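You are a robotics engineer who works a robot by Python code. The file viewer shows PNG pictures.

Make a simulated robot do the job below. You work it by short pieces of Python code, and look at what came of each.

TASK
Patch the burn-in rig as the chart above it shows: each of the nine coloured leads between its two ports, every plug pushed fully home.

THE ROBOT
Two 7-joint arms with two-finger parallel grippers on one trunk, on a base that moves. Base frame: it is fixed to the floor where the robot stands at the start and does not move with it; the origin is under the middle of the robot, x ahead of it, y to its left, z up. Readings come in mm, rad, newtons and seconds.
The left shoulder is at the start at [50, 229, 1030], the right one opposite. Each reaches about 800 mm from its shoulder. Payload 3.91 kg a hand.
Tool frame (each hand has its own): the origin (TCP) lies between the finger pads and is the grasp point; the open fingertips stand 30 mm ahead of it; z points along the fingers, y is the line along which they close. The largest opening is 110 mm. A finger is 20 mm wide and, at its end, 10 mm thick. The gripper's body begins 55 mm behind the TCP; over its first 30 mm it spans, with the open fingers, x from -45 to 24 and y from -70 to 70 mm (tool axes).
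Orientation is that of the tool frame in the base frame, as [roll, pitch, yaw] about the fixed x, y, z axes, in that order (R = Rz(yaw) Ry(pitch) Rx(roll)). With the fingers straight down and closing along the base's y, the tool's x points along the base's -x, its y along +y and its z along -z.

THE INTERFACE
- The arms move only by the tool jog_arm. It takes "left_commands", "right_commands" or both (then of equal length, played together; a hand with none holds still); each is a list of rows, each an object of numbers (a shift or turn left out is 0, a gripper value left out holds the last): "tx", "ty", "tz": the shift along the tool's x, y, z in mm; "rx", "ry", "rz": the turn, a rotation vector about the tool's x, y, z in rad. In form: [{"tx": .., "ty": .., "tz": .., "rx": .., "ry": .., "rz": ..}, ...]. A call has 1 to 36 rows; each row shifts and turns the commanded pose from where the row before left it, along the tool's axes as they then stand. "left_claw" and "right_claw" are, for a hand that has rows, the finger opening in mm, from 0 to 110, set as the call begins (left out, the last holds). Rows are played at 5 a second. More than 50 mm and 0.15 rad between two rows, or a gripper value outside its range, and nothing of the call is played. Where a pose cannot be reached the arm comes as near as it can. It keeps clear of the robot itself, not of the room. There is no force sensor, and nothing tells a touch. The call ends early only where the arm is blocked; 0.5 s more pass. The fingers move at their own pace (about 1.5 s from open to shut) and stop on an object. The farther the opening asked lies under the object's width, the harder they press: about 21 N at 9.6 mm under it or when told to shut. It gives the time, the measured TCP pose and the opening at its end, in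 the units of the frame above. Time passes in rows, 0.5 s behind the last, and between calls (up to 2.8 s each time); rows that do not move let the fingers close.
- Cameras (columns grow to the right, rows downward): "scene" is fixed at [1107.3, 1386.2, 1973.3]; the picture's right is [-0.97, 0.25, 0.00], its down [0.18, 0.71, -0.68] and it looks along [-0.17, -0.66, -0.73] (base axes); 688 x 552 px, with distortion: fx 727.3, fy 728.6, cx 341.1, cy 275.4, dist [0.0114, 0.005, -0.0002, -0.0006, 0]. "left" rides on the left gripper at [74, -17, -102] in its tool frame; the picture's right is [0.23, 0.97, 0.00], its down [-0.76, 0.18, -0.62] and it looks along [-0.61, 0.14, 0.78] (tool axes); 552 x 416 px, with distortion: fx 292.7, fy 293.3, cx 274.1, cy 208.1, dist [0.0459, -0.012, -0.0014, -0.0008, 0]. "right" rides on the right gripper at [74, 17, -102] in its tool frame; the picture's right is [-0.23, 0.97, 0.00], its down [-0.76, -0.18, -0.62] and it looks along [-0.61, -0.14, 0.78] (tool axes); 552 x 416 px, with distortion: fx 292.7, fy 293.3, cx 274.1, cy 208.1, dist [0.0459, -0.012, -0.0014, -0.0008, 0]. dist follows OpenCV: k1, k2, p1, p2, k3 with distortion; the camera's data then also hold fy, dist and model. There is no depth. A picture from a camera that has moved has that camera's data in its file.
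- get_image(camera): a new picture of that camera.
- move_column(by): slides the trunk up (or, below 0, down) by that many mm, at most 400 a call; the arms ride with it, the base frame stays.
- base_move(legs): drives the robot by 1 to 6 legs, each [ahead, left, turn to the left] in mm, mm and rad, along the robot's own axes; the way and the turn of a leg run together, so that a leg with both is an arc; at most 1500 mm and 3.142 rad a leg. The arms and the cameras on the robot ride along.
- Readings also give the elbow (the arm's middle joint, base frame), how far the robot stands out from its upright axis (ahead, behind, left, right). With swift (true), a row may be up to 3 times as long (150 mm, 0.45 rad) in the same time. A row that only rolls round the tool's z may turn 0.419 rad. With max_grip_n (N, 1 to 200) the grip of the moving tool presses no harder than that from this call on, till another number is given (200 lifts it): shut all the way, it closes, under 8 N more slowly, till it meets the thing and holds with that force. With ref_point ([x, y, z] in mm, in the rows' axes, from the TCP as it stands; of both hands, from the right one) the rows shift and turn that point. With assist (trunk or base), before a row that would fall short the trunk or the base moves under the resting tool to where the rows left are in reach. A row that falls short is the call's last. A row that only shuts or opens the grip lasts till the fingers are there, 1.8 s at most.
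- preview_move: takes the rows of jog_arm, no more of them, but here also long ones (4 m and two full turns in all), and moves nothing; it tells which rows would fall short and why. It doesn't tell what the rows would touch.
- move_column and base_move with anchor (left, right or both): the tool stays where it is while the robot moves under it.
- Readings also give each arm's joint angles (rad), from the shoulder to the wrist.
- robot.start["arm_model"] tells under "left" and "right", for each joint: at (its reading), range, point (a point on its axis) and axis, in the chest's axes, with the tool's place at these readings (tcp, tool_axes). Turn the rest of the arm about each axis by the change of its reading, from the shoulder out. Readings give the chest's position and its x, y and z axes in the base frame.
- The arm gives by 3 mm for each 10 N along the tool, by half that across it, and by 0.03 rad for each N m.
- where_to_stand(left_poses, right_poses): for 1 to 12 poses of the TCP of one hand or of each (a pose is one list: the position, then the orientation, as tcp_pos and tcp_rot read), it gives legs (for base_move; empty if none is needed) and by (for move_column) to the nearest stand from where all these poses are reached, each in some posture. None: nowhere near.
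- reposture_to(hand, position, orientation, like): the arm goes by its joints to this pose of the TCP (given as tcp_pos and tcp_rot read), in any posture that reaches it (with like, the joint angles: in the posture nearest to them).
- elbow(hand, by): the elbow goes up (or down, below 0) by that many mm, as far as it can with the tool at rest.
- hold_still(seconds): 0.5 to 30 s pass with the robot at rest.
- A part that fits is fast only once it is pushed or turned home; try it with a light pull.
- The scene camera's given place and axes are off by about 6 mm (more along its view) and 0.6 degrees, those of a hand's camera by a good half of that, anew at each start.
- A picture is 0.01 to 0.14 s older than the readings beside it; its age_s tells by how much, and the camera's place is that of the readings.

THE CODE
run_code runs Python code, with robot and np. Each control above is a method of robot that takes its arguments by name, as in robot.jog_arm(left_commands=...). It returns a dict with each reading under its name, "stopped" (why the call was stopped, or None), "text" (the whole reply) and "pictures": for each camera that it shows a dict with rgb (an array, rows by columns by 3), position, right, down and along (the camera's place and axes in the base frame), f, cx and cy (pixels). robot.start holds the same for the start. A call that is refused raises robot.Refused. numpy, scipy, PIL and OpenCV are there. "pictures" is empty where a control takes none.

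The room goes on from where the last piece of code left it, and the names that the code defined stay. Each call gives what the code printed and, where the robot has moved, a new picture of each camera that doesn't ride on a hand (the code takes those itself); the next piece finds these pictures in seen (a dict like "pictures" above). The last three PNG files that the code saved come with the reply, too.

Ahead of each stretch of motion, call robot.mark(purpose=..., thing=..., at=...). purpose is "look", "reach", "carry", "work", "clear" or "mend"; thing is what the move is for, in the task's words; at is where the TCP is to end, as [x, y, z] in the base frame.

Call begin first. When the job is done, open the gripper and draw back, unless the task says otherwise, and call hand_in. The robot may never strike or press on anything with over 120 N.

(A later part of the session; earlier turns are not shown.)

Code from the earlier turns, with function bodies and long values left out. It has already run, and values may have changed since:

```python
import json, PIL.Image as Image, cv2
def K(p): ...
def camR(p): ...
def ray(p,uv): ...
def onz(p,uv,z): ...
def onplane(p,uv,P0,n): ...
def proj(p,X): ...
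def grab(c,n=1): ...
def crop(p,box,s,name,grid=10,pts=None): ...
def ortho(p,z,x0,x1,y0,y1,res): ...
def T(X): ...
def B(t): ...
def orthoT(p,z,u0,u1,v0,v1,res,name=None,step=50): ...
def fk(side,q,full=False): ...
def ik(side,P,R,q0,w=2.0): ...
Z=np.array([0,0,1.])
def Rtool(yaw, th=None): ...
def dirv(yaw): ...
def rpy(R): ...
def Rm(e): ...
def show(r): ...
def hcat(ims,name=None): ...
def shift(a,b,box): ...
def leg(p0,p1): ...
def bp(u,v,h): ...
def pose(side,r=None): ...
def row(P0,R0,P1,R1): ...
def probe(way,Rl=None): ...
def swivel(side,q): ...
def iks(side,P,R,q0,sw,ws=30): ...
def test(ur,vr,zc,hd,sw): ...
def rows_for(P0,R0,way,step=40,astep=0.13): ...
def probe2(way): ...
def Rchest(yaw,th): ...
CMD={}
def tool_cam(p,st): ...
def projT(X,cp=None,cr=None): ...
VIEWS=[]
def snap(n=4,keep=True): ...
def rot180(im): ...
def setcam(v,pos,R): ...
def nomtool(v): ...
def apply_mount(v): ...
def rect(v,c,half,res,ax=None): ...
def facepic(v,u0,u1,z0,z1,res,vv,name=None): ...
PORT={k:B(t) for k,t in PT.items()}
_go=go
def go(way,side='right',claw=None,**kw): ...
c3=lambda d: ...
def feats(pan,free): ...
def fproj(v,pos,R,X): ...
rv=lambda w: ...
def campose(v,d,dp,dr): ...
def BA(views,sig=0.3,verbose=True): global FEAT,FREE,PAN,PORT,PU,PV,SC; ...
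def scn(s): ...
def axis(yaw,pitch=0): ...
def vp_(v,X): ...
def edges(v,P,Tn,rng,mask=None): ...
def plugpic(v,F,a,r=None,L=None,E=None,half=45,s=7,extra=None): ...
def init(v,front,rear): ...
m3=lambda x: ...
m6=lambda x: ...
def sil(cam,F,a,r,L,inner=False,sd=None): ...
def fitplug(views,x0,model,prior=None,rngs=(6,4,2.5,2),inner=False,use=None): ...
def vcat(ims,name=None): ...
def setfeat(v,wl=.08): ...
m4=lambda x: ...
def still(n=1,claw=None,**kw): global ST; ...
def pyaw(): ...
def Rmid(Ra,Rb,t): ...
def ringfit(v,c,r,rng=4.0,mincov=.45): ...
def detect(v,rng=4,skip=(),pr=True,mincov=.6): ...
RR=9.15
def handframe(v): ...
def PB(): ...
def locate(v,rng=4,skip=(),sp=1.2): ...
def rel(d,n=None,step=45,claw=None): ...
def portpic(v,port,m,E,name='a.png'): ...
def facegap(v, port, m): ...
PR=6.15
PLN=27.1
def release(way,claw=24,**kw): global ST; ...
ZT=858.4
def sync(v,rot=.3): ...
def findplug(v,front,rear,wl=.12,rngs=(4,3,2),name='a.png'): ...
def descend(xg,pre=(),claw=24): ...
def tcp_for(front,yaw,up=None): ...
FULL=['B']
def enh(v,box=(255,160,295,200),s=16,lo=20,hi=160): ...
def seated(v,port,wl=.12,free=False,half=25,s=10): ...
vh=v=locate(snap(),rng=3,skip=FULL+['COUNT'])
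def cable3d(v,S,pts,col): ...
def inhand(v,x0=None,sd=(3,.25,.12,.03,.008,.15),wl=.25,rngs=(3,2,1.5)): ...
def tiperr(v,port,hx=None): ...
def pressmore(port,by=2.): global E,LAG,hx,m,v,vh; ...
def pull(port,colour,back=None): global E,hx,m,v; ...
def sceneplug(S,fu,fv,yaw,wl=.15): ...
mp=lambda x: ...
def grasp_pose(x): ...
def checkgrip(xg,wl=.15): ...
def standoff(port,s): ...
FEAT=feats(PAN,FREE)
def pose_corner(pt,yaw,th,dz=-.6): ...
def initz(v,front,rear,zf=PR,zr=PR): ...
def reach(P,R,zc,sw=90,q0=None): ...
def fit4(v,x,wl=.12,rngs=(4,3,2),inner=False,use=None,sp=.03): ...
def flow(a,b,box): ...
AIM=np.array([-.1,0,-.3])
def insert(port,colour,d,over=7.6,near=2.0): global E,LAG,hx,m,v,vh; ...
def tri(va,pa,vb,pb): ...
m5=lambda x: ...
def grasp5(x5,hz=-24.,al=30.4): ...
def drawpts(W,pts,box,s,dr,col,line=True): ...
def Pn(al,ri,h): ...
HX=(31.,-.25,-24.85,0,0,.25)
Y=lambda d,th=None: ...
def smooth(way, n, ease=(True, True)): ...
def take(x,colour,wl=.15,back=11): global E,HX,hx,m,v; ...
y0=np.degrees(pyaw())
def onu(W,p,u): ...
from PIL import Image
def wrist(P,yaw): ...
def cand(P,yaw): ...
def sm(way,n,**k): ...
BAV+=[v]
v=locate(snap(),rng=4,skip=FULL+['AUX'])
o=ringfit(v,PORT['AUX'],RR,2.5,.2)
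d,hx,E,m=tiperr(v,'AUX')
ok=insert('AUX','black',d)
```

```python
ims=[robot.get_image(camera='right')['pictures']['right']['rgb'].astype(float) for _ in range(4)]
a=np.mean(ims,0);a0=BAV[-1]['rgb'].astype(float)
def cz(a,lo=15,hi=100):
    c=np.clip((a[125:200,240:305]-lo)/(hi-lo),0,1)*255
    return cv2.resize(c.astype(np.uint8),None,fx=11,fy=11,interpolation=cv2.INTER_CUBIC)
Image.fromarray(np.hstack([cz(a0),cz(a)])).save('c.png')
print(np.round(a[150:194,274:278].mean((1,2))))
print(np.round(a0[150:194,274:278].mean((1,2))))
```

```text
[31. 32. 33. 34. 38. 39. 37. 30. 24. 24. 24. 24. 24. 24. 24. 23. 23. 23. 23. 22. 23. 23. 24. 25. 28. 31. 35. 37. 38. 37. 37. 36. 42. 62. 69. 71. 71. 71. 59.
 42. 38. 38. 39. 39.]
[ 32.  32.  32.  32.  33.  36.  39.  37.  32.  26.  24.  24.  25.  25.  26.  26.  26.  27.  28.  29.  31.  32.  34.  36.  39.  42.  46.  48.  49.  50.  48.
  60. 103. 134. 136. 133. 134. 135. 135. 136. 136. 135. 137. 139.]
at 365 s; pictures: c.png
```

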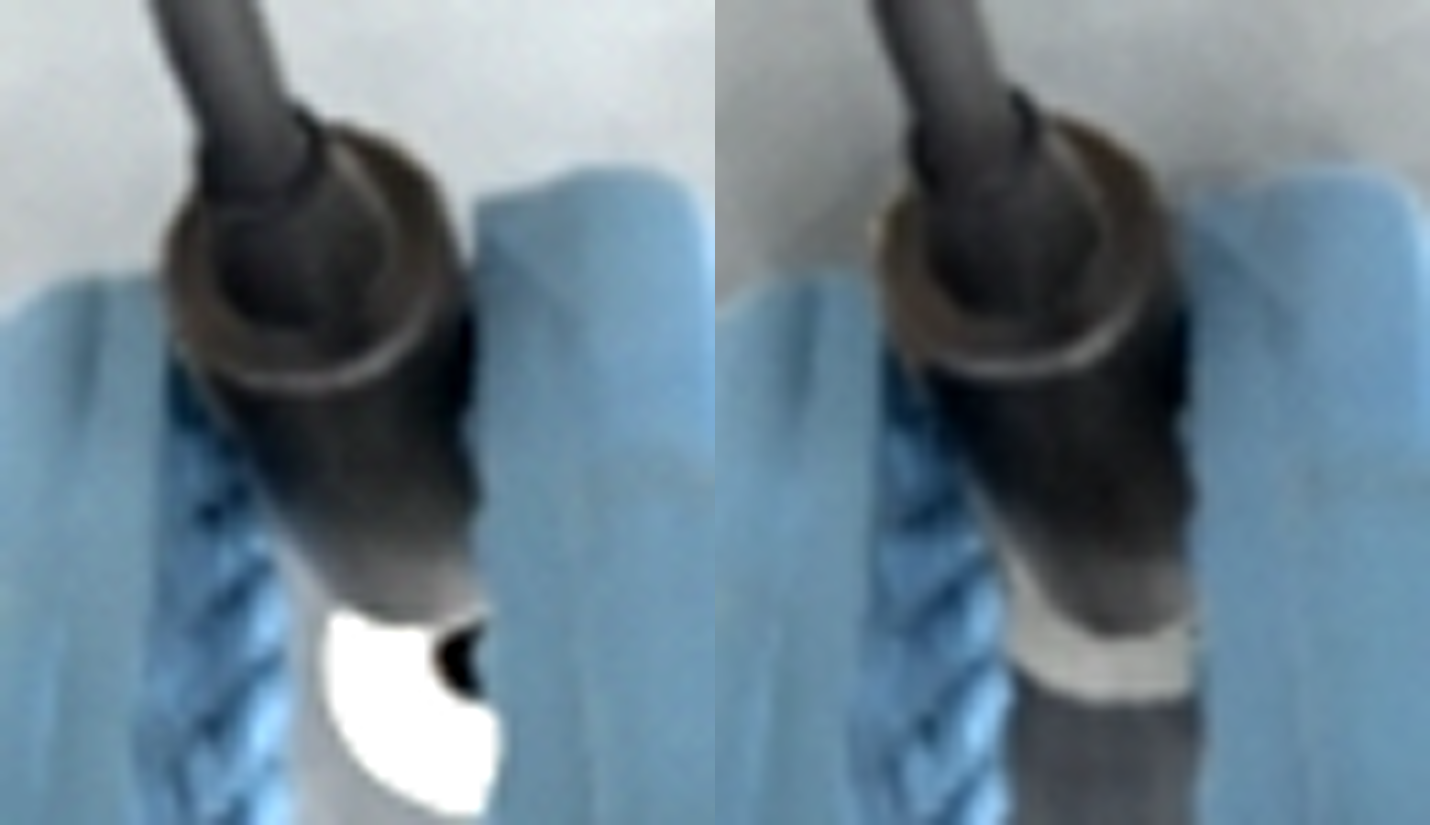

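```python
print(PR,RR,PLN)
def band(v,port,gap,r):
    th=np.linspace(0,2*np.pi,720);n=np.outer(np.cos(th),PU)+np.outer(np.sin(th),Z)
    a=vp_(v,PORT[port]+RR*n);b=vp_(v,PORT[port]-gap*PV+r*n)
    f=lambda q:q[np.abs(q[:,0]-275.5)<.3][:,1].max()
    return f(b),f(a)
for g in (0,.5,1,2): print(g,[np.round(band(vh,'AUX',g,r),2) for r in (PR,PR+.25)])
# earlier pressed views
def prof(w):
    p=w['f32'][170:196,274:278].min(2).mean(1);return p
for i,w in enumerate(VIEWS):
    if w['w']>14 or 'd' not in w: continue
    for k in PORT:
        dd=(w['P']-PORT[k])@PB()
        if abs(dd[0])<3 and -33<dd[1] and abs(dd[2]-25)<4 and k in('MAIN','POWER','AUX','p5','p4','p6'):
            print(i,k,np.round(dd,1),np.round(band(w,k,0,PR+.25),1),np.round(prof(w)[8:22]).astype(int))
```

```text
6.15 9.15 27.1
0 [array([182.78, 188.04]), array([183.22, 188.04])]
0.5 [array([182.47, 188.04]), array([182.91, 188.04])]
1 [array([182.15, 188.04]), array([182.58, 188.04])]
2 [array([181.49, 188.04]), array([181.93, 188.04])]
94 MAIN [  0.1 -29.4  24.8] [183.4 188.2] [36 36 35 36 38 46 53 56 59 60 49 34 30 30]
95 MAIN [ -0.  -29.7  24.5] [183.5 188.4] [34 34 34 34 36 43 48 51 54 57 49 34 30 29]
102 POWER [  0.1 -27.9  25.1] [182.1 187. ] [33 32 33 37 47 47 50 54 51 32 18 16 16 16]
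103 POWER [  0.1 -28.1  24.6] [182.3 187.2] [32 32 33 37 47 47 50 54 53 38 21 17 17 17]
127 p6 [ -0.  -27.8  24.6] [182.6 187.5] [30 30 32 40 53 52 58 67 68 55 28 20 21 20]
128 p6 [ -0.  -28.2  24.4] [182.4 187.3] [29 29 32 41 53 52 60 68 67 51 26 19 20 20]
136 p4 [  0.  -29.5  24.8] [183.4 188.3] [53 53 54 54 54 58 65 69 70 71 55 30 21 21]
137 p4 [  0.2 -30.5  24.5] [183.8 188.6] [55 56 56 57 57 60 68 74 75 78 68 38 22 22]
144 p5 [  0.3 -29.   24.8] [183.1 187.9] [42 42 43 44 49 60 66 70 70 61 35 21 22 22]
145 p5 [  0.1 -29.4  24.5] [183.2 188.1] [41 42 42 43 48 58 65 68 69 66 42 23 20 21]
153 AUX [  0.2 -29.2  25. ] [183.2 188. ] [37 38 38 36 43 63 70 72 72 72 59 42 38 38]
at 365 s; pictures: none, as the robot has not moved
```

```python
ok=pull('AUX','black');print(ok,FULL)
print(np.round(band(v,'AUX',0,PR),2),np.round(prof(v)[6:24]).astype(int))
S=scn(grab('scene',2)); orthoT(S,ZT+6,480,780,80,380,0.3,'b.png')
```

```text
in hand [ 29.58   0.15 -25.17] [0.25 0.13] 0.25 0.38 | tip-port [ 0.42  9.94 -0.68] axis deg [ 0.18 -0.65]
t 365.7 tcp [ 666.13  311.35 1043.8 ] err [0.78 0.23 2.6 ] rot err [ 0.1  -0.07  0.17] w 11.4 q [1.101, 0.468, -1.115, 1.571, 0.557, -1.599, 1.244]
marks ['FAN', 'supTR', 'supTL', 'coilTL', 'coilBL', 'drvTL'] rms 0.06 d [-0.89 -0.17  0.  ] [ 0.01 -0.01 -0.01]
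in hand [ 29.4    0.04 -25.18] [0.03 0.16] 0.1 0.25 | tip-port [ 0.32  9.91 -0.13] axis deg [ 0.23 -0.02]
plug moved -0.03 cmd-actual [-1.89 -1.45 -2.85]
True ['B', 'COUNT', 'F', 'SENSE', 'D', 'A', 'C', 'p3', 'p2', 'MAIN', 'POWER', 'p1', 'E', 'p6', 'p4', 'p5', 'AUX']
[181.88 187.14] [35 37 37 38 37 39 56 70 73 74 73 63 43 37 37 36 37 38]
at 366 s; pictures: scene, a.png, b.png
```

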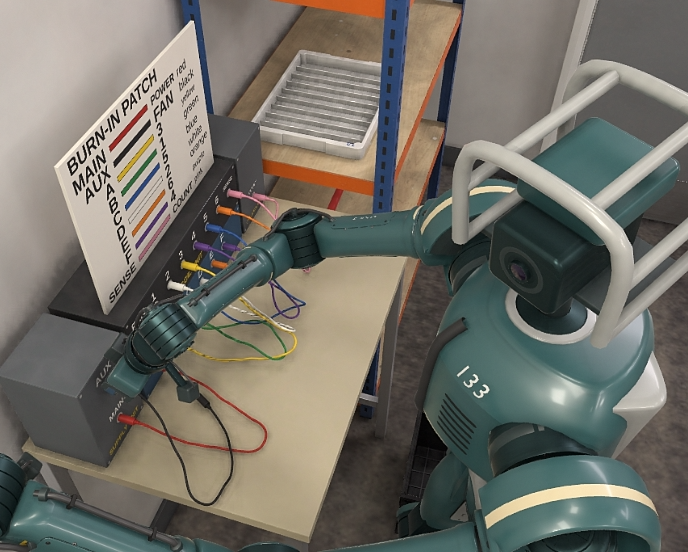

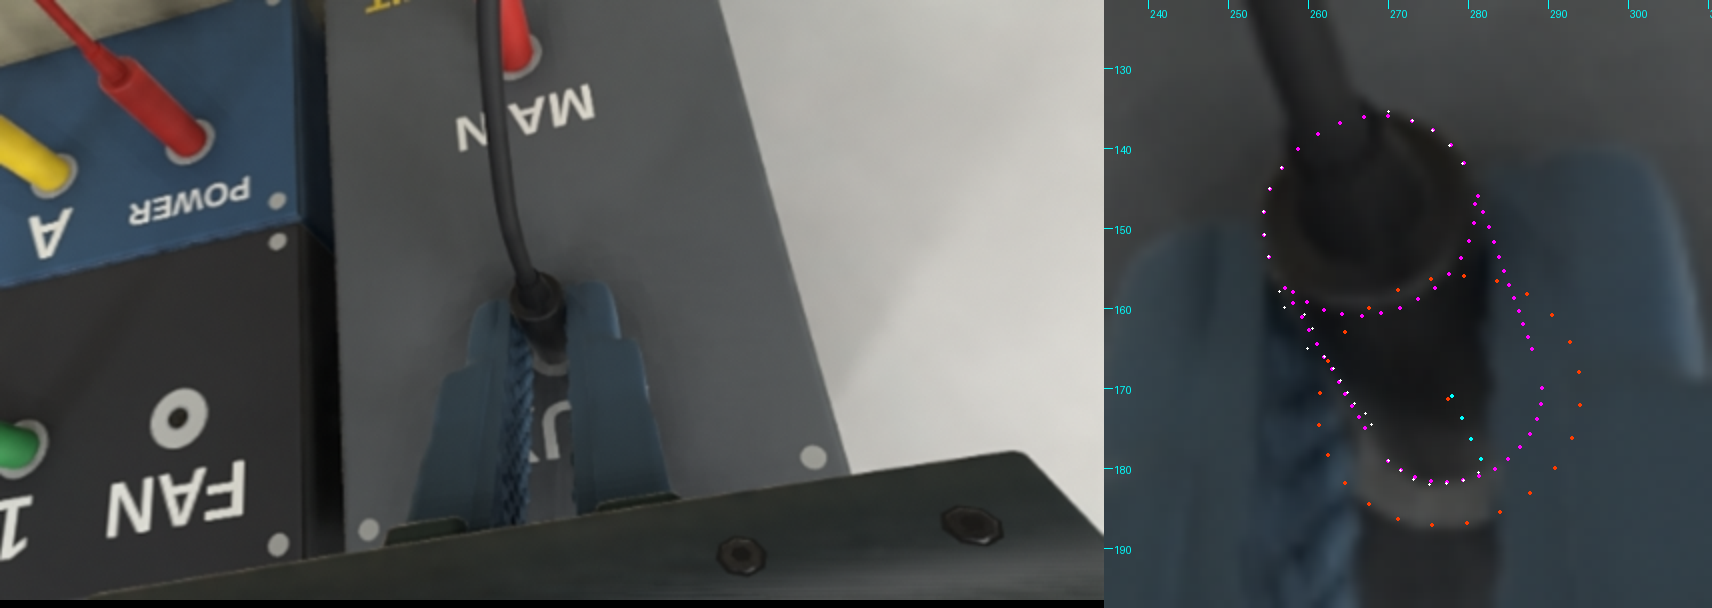

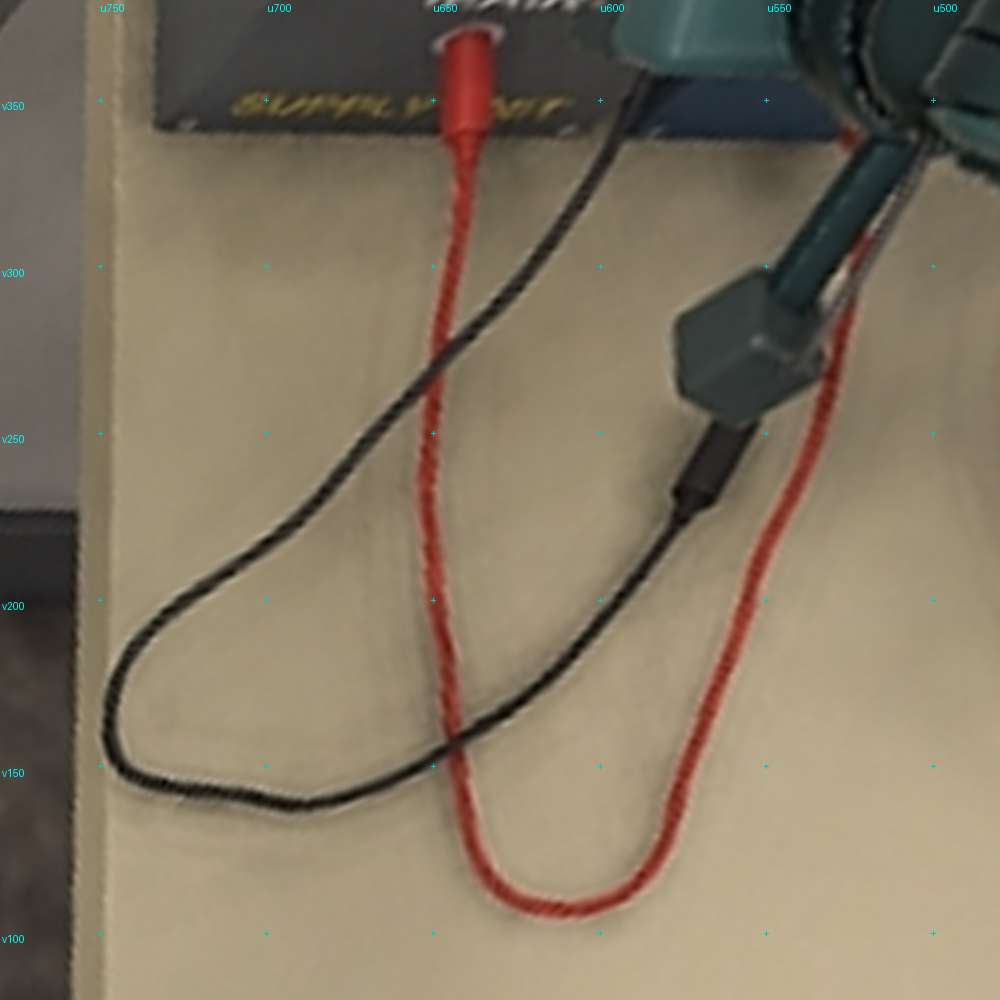

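```python
x=np.array([559.,255.5,np.radians(-27),0.])
Pg,Rg,hz=grasp_pose(x);print(T(Pg),hz,T(Pg-32*Rg[:,2]))
```

```text
[572.89 228.24 888.86] -25.010325692180224 [581.22 211.88 915.07]
at 366 s; pictures: none, as the robot has not moved
```

```python
P,R=CMD['right'];Ph=Pg-34*Rg[:,2];P1=P-36*R[:,2]+2*PV
sv=CMD['right'];CMD['right']=(P1,R)
W=smooth([((632,258,1074),-7),((602,205,1020),-20),(tuple(T(Pg-72*Rg[:,2])),-27),(tuple(T(Ph)),-27)],12,ease=(False,True))
CMD['right']=sv
robot.mark(purpose="clear",thing="black plug in port AUX",at=list(W[1][0]))
print(_go([(P1,R,18)]+W,'right',preview=True))
release([(P1,R,18)]+W[:2],claw=22)
robot.mark(purpose="reach",thing="second black plug",at=list(Pg))
r=go(W[2:])
v=locate(snap(),skip=FULL);sync(v)
S=scn(grab('scene',2))
crop(v,(60,0,490,300),3,'c.png')
```

```text
len 242 max step 24.2
every row is in reach
t 367.4 tcp [ 632.33  256.65 1077.8 ] err [ 0.38 -1.29  3.82] w 22.4 q [1.091, 0.555, -1.082, 1.85, 0.586, -1.838, 1.415]
t 369.9 tcp [582.7  209.01 918.2 ] err [ 0.95 -1.84  1.49] rot err [-0.17 -0.07  0.15] w 22.4 q [0.789, 0.583, -1.223, 1.805, 0.337, -1.778, 1.843]
marks ['supBR', 'drvBL', 'drvBR'] rms 0.02 d [ 1.2  -0.01 -0.58] [0.03 0.   0.05]
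sync [1.83 0.2  1.13] [-0.25 -0.11  0.13]
at 370 s; pictures: scene, c.png
```

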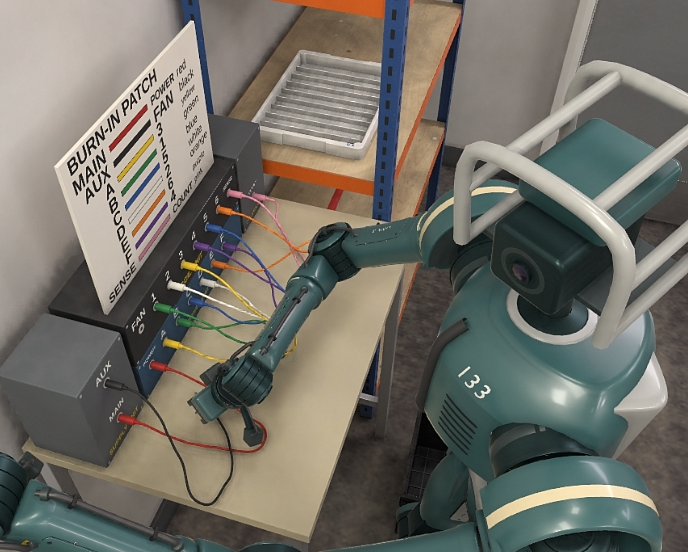

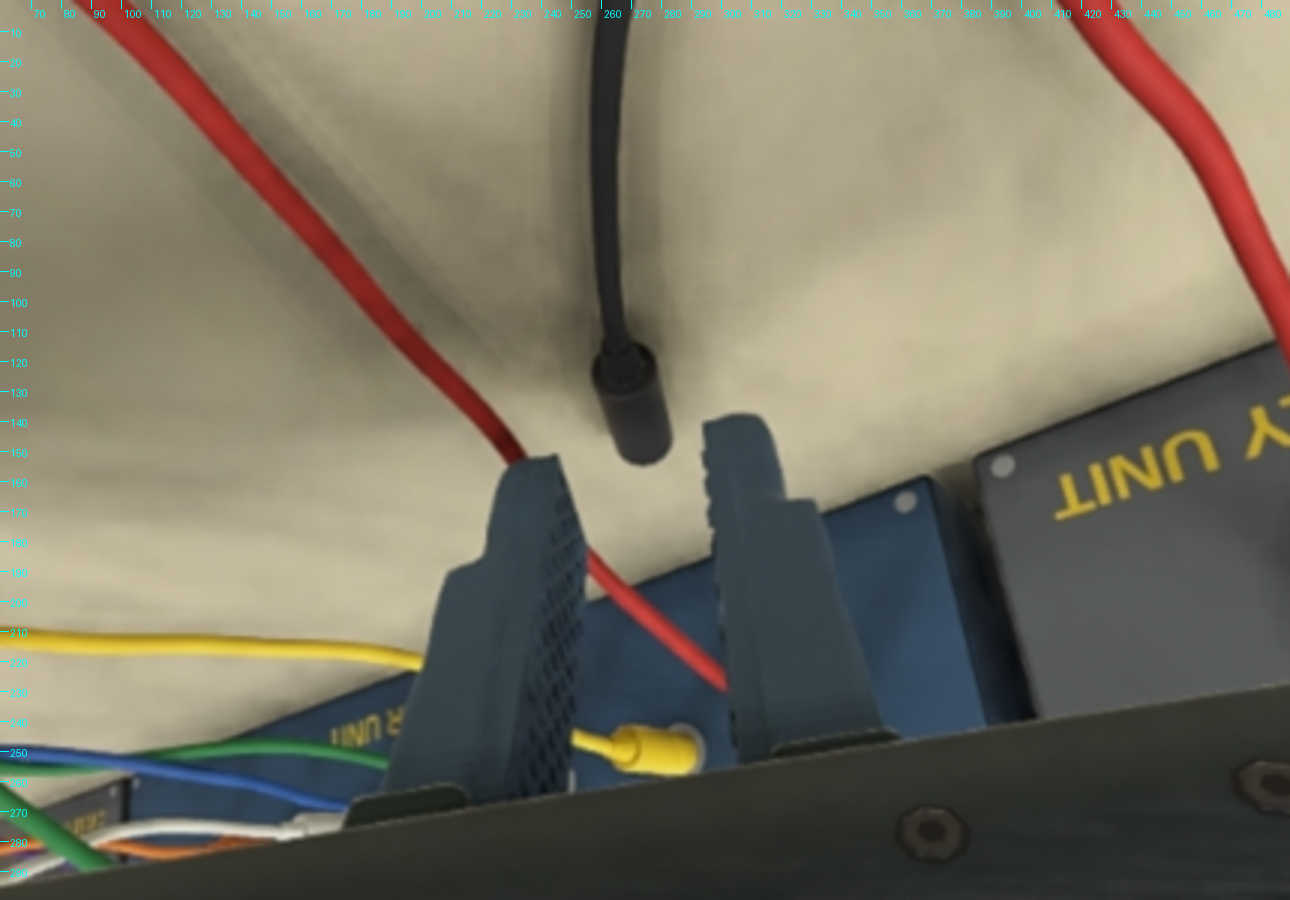

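```python
x=initz(v,(273.5,146),(267,122));x,E=fit4(v,x,wl=1.);x[3]=0.
plugpic(v,*mp(x),E=E[0],half=35,s=9).save('a.png')
Pg,Rg,hz=grasp_pose(x);print(T(Pg),hz)
ort=np.array([[572,150],[563,178],[553,207],[541,235],[535,250],[529,275],[525,295]]);oi=np.array([np.interp(np.linspace(0,6,200),range(7),ort[:,k]) for k in (0,1)]).T
cs=np.array(S['position']);out=[]
for uv in [(130,35),(160,68),(190,106),(210,128),(228,150),(258,187),(280,210),(298,226)]:
    d=ray(v,uv);best=None
    for o_ in oi:
        e=B([o_[0],o_[1],ZT+6])-cs;e/=np.linalg.norm(e);A=np.array([d,-e]).T;t=np.linalg.lstsq(A,cs-v['position'],rcond=None)[0];X=v['position']+t[0]*d;g=np.linalg.norm(X-cs-t[1]*e)
        if best is None or g<best[0]: best=(g,X)
    X=best[1];print(uv,np.round(T(X)-[0,0,ZT],1),round(best[0],1),'tool at grasp',np.round((X-Pg)@Rg,1))
```

```text
plug [557.35 256.8 ] [-29.65   0.8 ] 0.04
[572.49 230.21 888.86] -25.010325692180224
(130, 35) [566.  158.6  -0.5] 0.2 tool at grasp [ 66.1 -41.   -8.5]
(160, 68) [564.6 171.4   5. ] 0.1 tool at grasp [ 53.3 -36.   -6.2]
(190, 106) [566.6 183.5  17.8] 0.0 tool at grasp [ 38.1 -28.2 -11.3]
(210, 128) [564.4 195.8  22.1] 0.0 tool at grasp [ 26.  -24.1  -8. ]
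(228, 150) [561.7 209.   27.6] 0.1 tool at grasp [ 12.3 -19.9  -5.2]
(258, 187) [553.8 239.1  37.9] 0.1 tool at grasp [-18.2 -11.8   3.7]
(280, 210) [556.9 253.7  50.6] 0.0 tool at grasp [-34.6  -1.9  -0.3]
(298, 226) [558.  269.6  59.1] 0.1 tool at grasp [-50.4   6.9   0.3]
at 370 s; pictures: a.png
```

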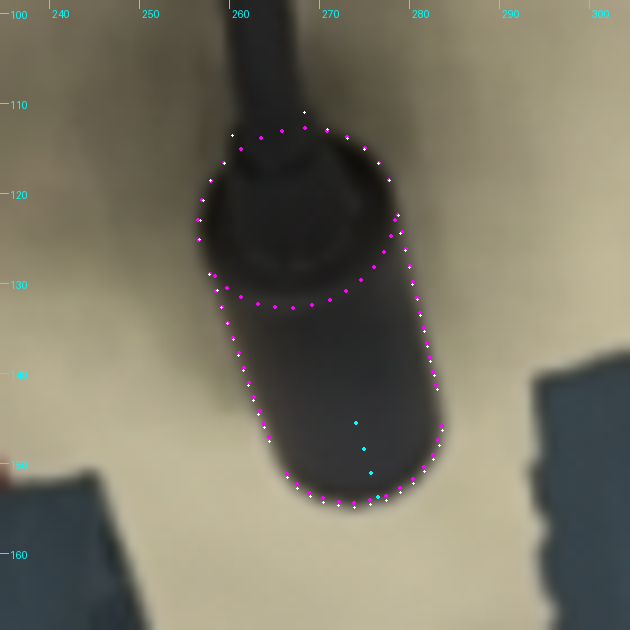

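```python
robot.mark(purpose="reach",thing="second black plug",at=list(Pg))
ty,tz=Rg[:,1],Rg[:,2]
r=go([(Pg-35*tz+12*ty,Rg,14),(Pg-27*tz+13.5*ty,Rg,14),(Pg-20*tz+12*ty,Rg,14),(Pg-18*tz+5*ty,Rg,14),(Pg-16*tz,Rg,14)])
v=locate(snap(),skip=FULL)
x2,E=fit4(v,x,wl=1.)
crop(v,(60,0,490,300),3,'c.png')
```

```text
t 371.3 tcp [575.44 218.24 904.8 ] err [-1.59 -3.99  2.83] rot err [-0.07 -0.12  0.24] w 22.2 q [0.77, 0.574, -1.211, 1.742, 0.325, -1.747, 1.857]
marks ['supBR', 'drvBL'] rms 0.03 d [ 0.05  0.18 -0.38] [0.   0.01 0.  ]
plug [557.2  256.41] [-29.38   1.16] 0.09
at 371 s; pictures: scene, c.png
```

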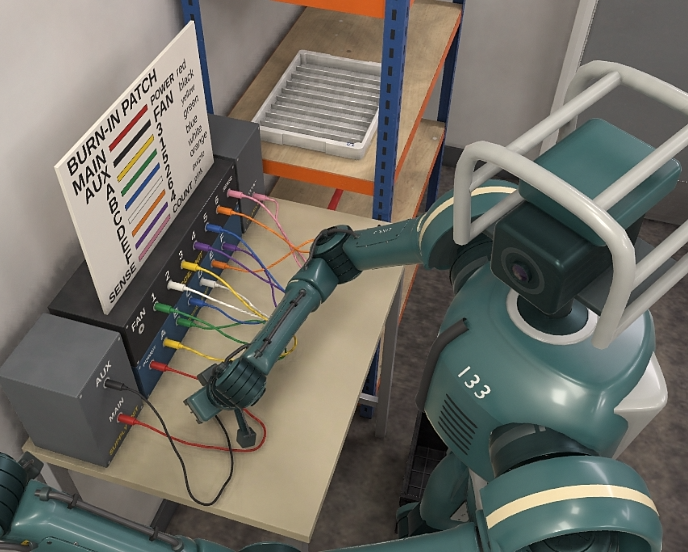

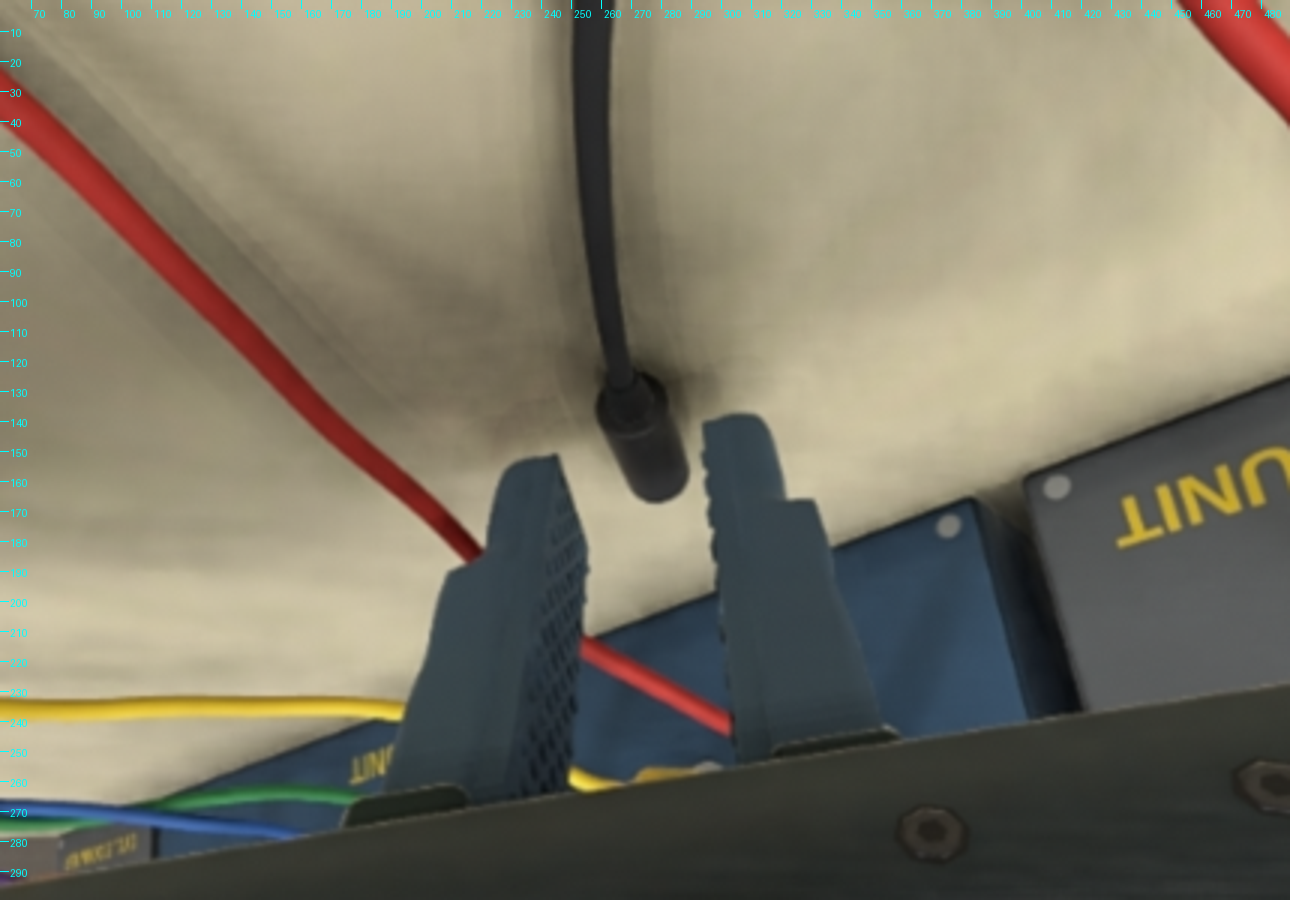

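```python
sync(v);x=np.r_[.5*(x[:3]+x2[:3]),0.]
ok=take(x,'black',wl=1.,back=11);print(ok,HX)
if ok: portpic(v,'FAN',m,E)
```

```text
sync [ 0.02 -1.96  1.7 ] [-0.24 -0.11  0.12]
t 372.1 tcp [571.75 231.02 890.5 ] err [-0.6   1.05  1.64] rot err [-0.07 -0.12  0.1 ] w 22.8 q [0.761, 0.572, -1.213, 1.682, 0.312, -1.689, 1.843]
marks ['supBR', 'drvBL'] rms 0.03 d [1.01 0.54 0.44] [-0.01 -0.01  0.03]
plug [551.82 256.22] [-40.24   4.6 ] 0.16
in hand [ 32.21  -6.13 -23.36] yaw,pitch [-10.54   4.34] tcp z 889.9 cmd 888.9
before closing [ 31.71  -1.54 -25.16] [-0.08 -0.49] 0.3
t 373.0 w 11.6 None
marks ['supBR', 'drvBL', 'cntBL'] rms 0.02 d [ 0.18  0.22 -0.04] [-0.02  0.01  0.02]
held [ 30.38  -0.17 -25.16] [10.    0.02] 0.61
True (np.float64(30.37819968074599), -0.25, np.float64(-25.161553496192116), 0, 0, 0.25)
at 373 s; pictures: scene, c.png, a.png
```

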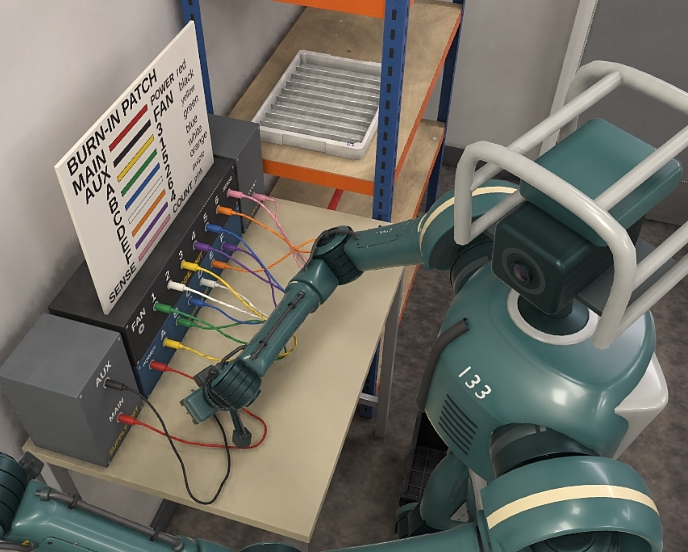

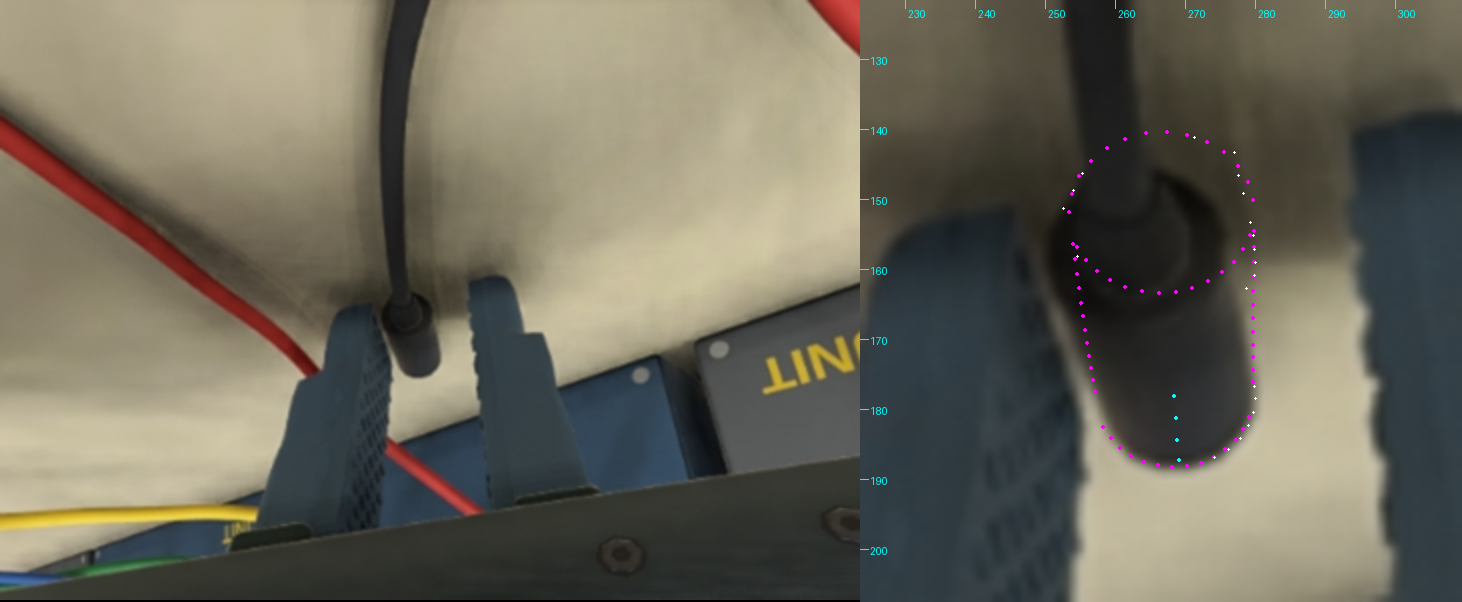

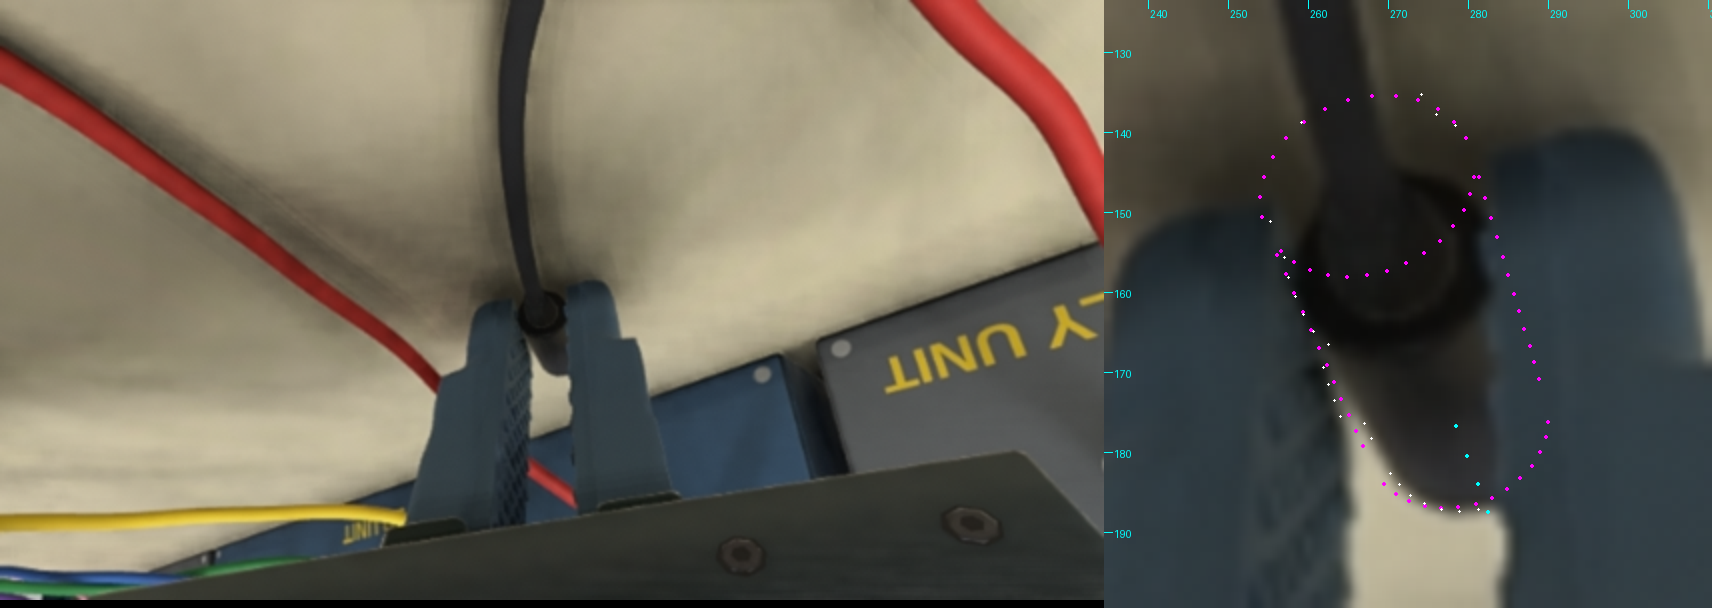

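```python
HX=(38.,-.25,-25.16,0,0,.1)
hx,e,E,m=inhand(v,None,sd=(5,.25,.5,.03,.02,.1),wl=1.,rngs=(2.5,2,1.5));print(hx[:3],np.degrees(hx[3:5]),hx[5],e,T(m[0]),T(m[0])[2]-ZT)
portpic(v,'FAN',m,E)
a=v['f32'];Image.fromarray(cv2.resize((np.clip((a[125:200,240:305]-5)/85,0,1)*255).astype(np.uint8),None,fx=11,fy=11,interpolation=cv2.INTER_CUBIC)).save('c.png')
S=scn(grab('scene',2)); orthoT(S,ZT+6,480,780,80,380,0.3,'b.png')
```

```text
[ 37.95  -0.29 -25.11] [ 0.79 -0.02] 0.09699687307601465 0.08592630181520661 [553.41 264.34 865.08] 6.681592059374907
at 373 s; pictures: a.png, c.png, b.png
```

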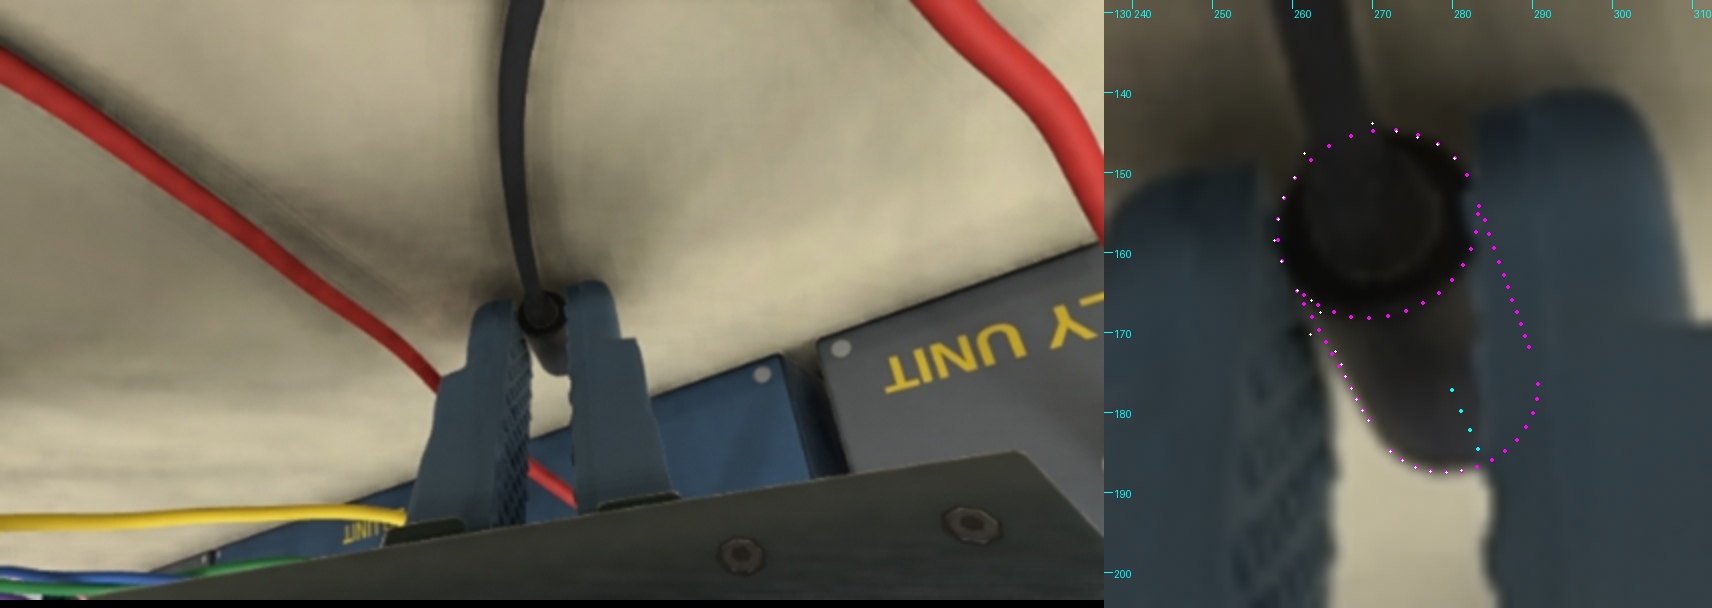

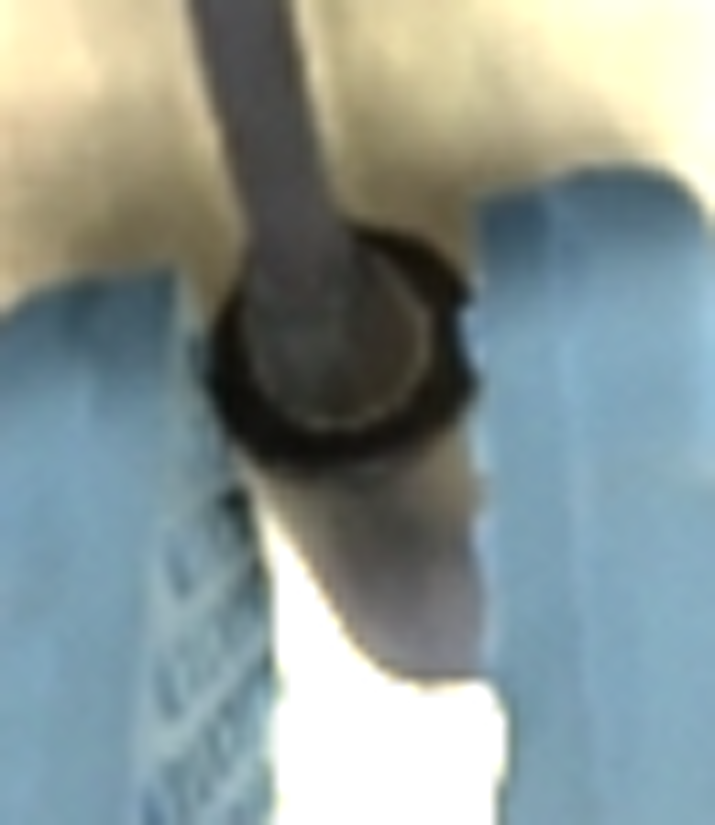

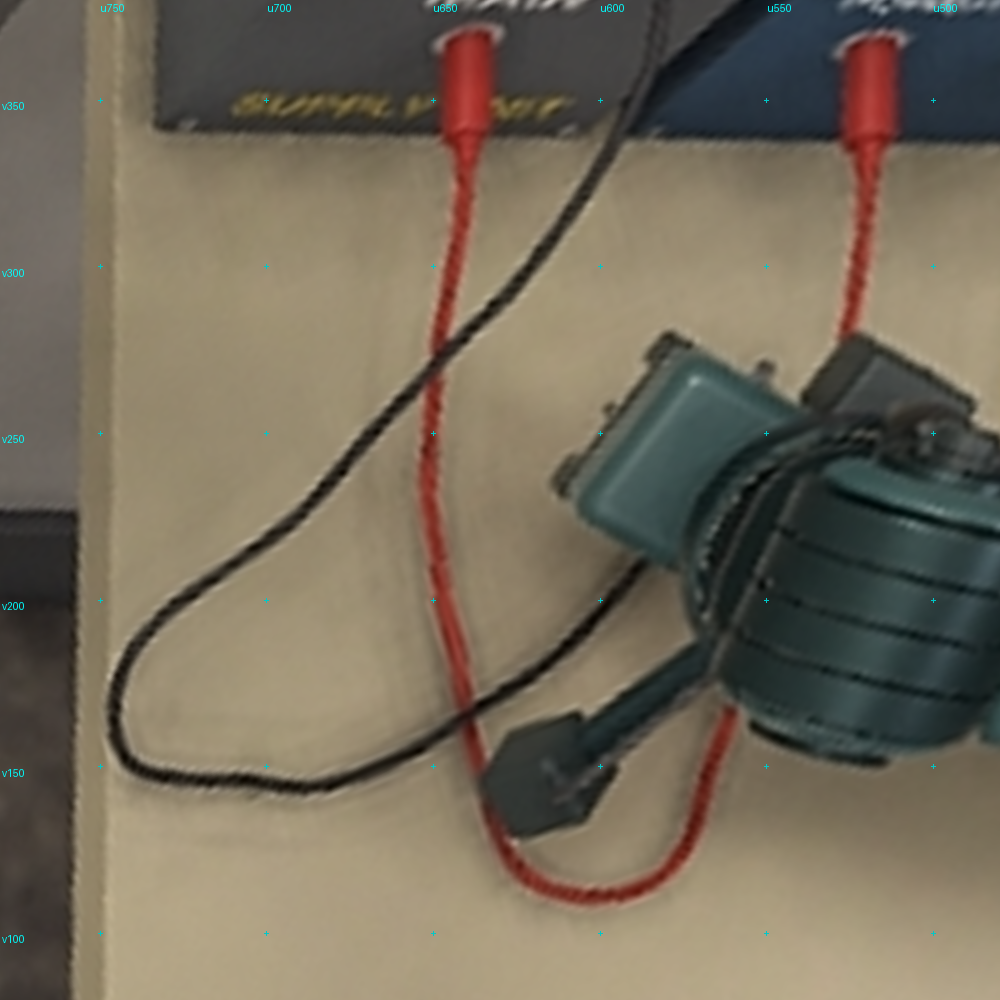

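```python
HX=(hx[0],-.25,-25.16,0,0,.1)
Ri=Rtool(pyaw());Pi=standoff('FAN',11);Pa=T(Pi-22*PV)
robot.mark(purpose="carry",thing="black plug to port FAN",at=list(Pi))
W=smooth([((587,219,904),-29),((599,213,948),-21),((584,226,1012),-8),((560,246,1040),-2),(tuple(Pa),y0)],15)
r=go(W+[(Pi,Ri,11)])
if r:
    v=locate(snap(),rng=4,skip=FULL+['FAN'])
    o=ringfit(v,PORT['FAN'],RR,2.5,.2);print(o,vp_(v,PORT['FAN']))
    inhand.__defaults__=(None,(.8,.25,.12,.03,.008,.08),.25,(3,2,1.5))
    d,hx,E,m=tiperr(v,'FAN');portpic(v,'FAN',m,E)
    a=v['f32'];Image.fromarray(cv2.resize((np.clip((a[125:200,240:305]-5)/75,0,1)*255).astype(np.uint8),None,fx=11,fy=11,interpolation=cv2.INTER_CUBIC)).save('c.png')
```

```text
len 194 max step 17.7
t 376.9 tcp [ 549.99  281.41 1043.  ] err [-2.51 -0.   -1.13] rot err [ 0.17 -0.32 -0.04] w 11.6 q [0.997, 0.85, -1.063, 1.925, 0.654, -1.562, 1.26]
marks ['supTR', 'coilTL', 'coilBL', 'drvTL'] rms 0.04 d [ 0.68  1.4  -0.15] [-0.03 -0.03 -0.  ]
(array([287.15, 187.89]), np.float64(9.198158445739105), np.float64(0.25)) [[287.33 187.85]]
in hand [ 38.37  -0.27 -25.15] [ 0.45 -0.04] 0.1 0.23 | tip-port [-1.4  -9.52  0.12] axis deg [-0.23  0.64]
at 377 s; pictures: scene, a.png, c.png
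```

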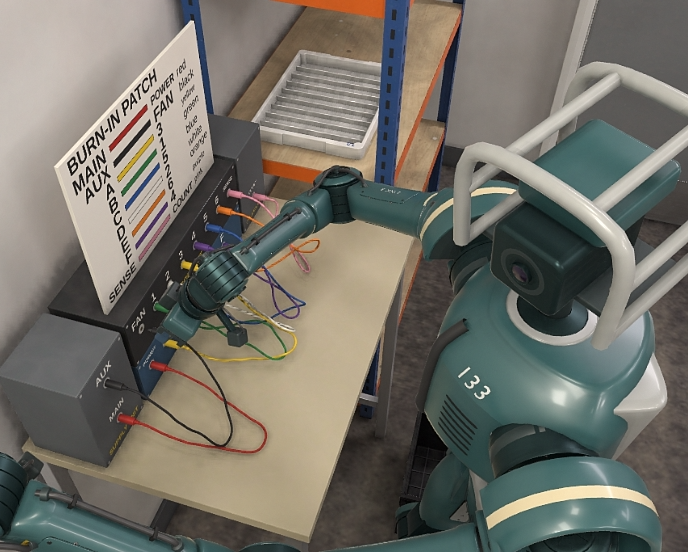

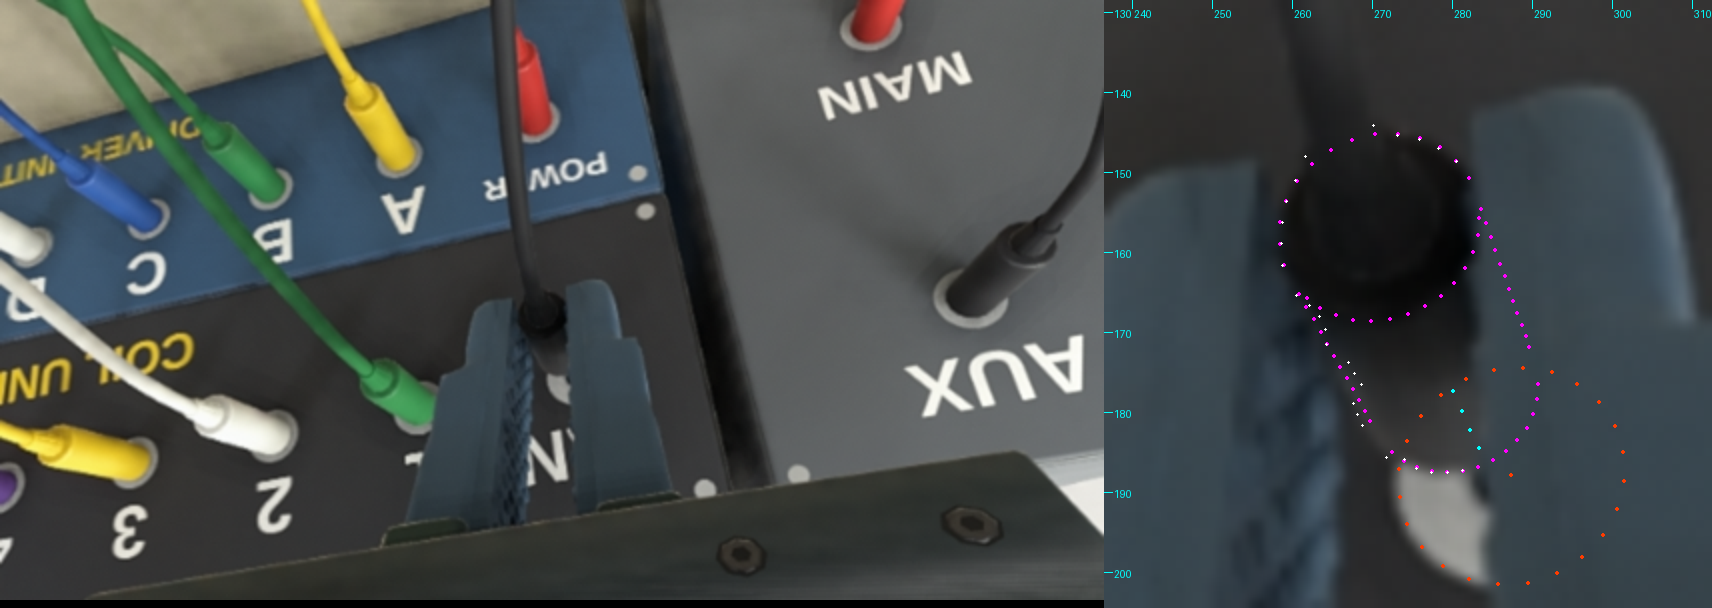

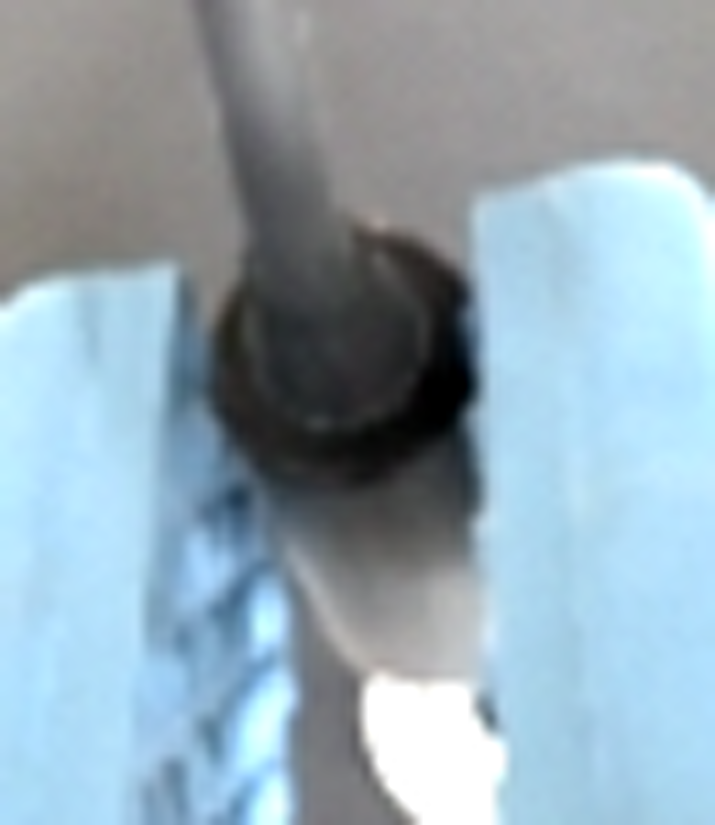

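```python
inhand.__defaults__=(None,(.8,.2,.12,.02,.005,.06),.25,(2,1.5,1.2))
d,hx,E,m=tiperr(v,'FAN')
ok=insert('FAN','black',d);print(ok)
def band2(v,port,gap,r,col=277.5):
    th=np.linspace(0,2*np.pi,1440);n=np.outer(np.cos(th),PU)+np.outer(np.sin(th),Z)
    a=vp_(v,PORT[port]+RR*n);b=vp_(v,PORT[port]-gap*PV+r*n)
    f=lambda q:q[np.abs(q[:,0]-col)<.3][:,1].max()
    return f(b),f(a)
print(np.round(band2(v,'FAN',0,PR),2),list(zip(range(182,198),np.round(v['f32'][182:198,276:280].mean((1,2))).astype(int).tolist())))
a=v['f32'];Image.fromarray(cv2.resize((np.clip((a[125:200,240:305]-5)/85,0,1)*255).astype(np.uint8),None,fx=11,fy=11,interpolation=cv2.INTER_CUBIC)).save('c.png')
```

```text
in hand [ 38.47  -0.26 -25.15] [ 0.3  -0.02] 0.1 0.2 | tip-port [-1.38 -9.42  0.05] axis deg [-0.21  0.49]
t 377.6 tcp [ 551.87  288.92 1043.3 ] err [-1.8   0.07 -0.47] rot err [ 0.18 -0.12 -0.05] w 11.6 q [1.002, 0.84, -1.061, 1.895, 0.654, -1.552, 1.244]
marks ['supTR', 'coilTL', 'coilBL', 'drvTL'] rms 0.03 d [-0.62  0.75  1.12] [-0.01 -0.03 -0.01]
in hand [ 38.63  -0.31 -25.14] [ 0.57 -0.04] 0.1 0.26 | tip-port [-0.6  -1.77 -0.41] axis deg [-0.34  0.62]
t 378.5 tcp [ 551.93  294.98 1045.2 ] err [-2.13 -1.65  1.32] rot err [ 0.2  -0.   -0.25] w 11.6 q [1.009, 0.827, -1.059, 1.864, 0.66, -1.545, 1.227]
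marks ['supTR', 'coilTL', 'coilBL', 'drvTL'] rms 0.03 d [ 0.95  0.68 -0.29] [-0.02 -0.02  0.01]
in hand [ 38.53  -0.31 -25.15] [ 0.25 -0.02] 0.1 0.2 | tip-port [ 0.25  4.25 -0.34] axis deg [-0.33  0.21]
t 379.3 tcp [ 552.67  303.31 1043.5 ] err [-1.21 -4.92 -0.38] rot err [ 0.49  0.63 -0.09] w 11.6 q [1.019, 0.815, -1.056, 1.824, 0.674, -1.536, 1.201]
marks ['supTR', 'coilTL', 'coilBL', 'drvTL'] rms 0.03 d [ 1.21  0.04 -1.03] [-0.04  0.01  0.01]
in hand [ 38.77  -0.32 -25.15] [ 1.18 -0.05] 0.11 0.17 | tip-port [ 0.1  11.66 -0.41] axis deg [-0.29  0.44]
gap -0.52 side 0.28 range bias -1.24
lag 5.9
True
[187.81 192.86] [(182, 47), (183, 47), (184, 48), (185, 48), (186, 47), (187, 52), (188, 71), (189, 85), (190, 94), (191, 100), (192, 97), (193, 55), (194, 28), (195, 28), (196, 30), (197, 30)]
at 379 s; pictures: scene, a.png, c.png
```

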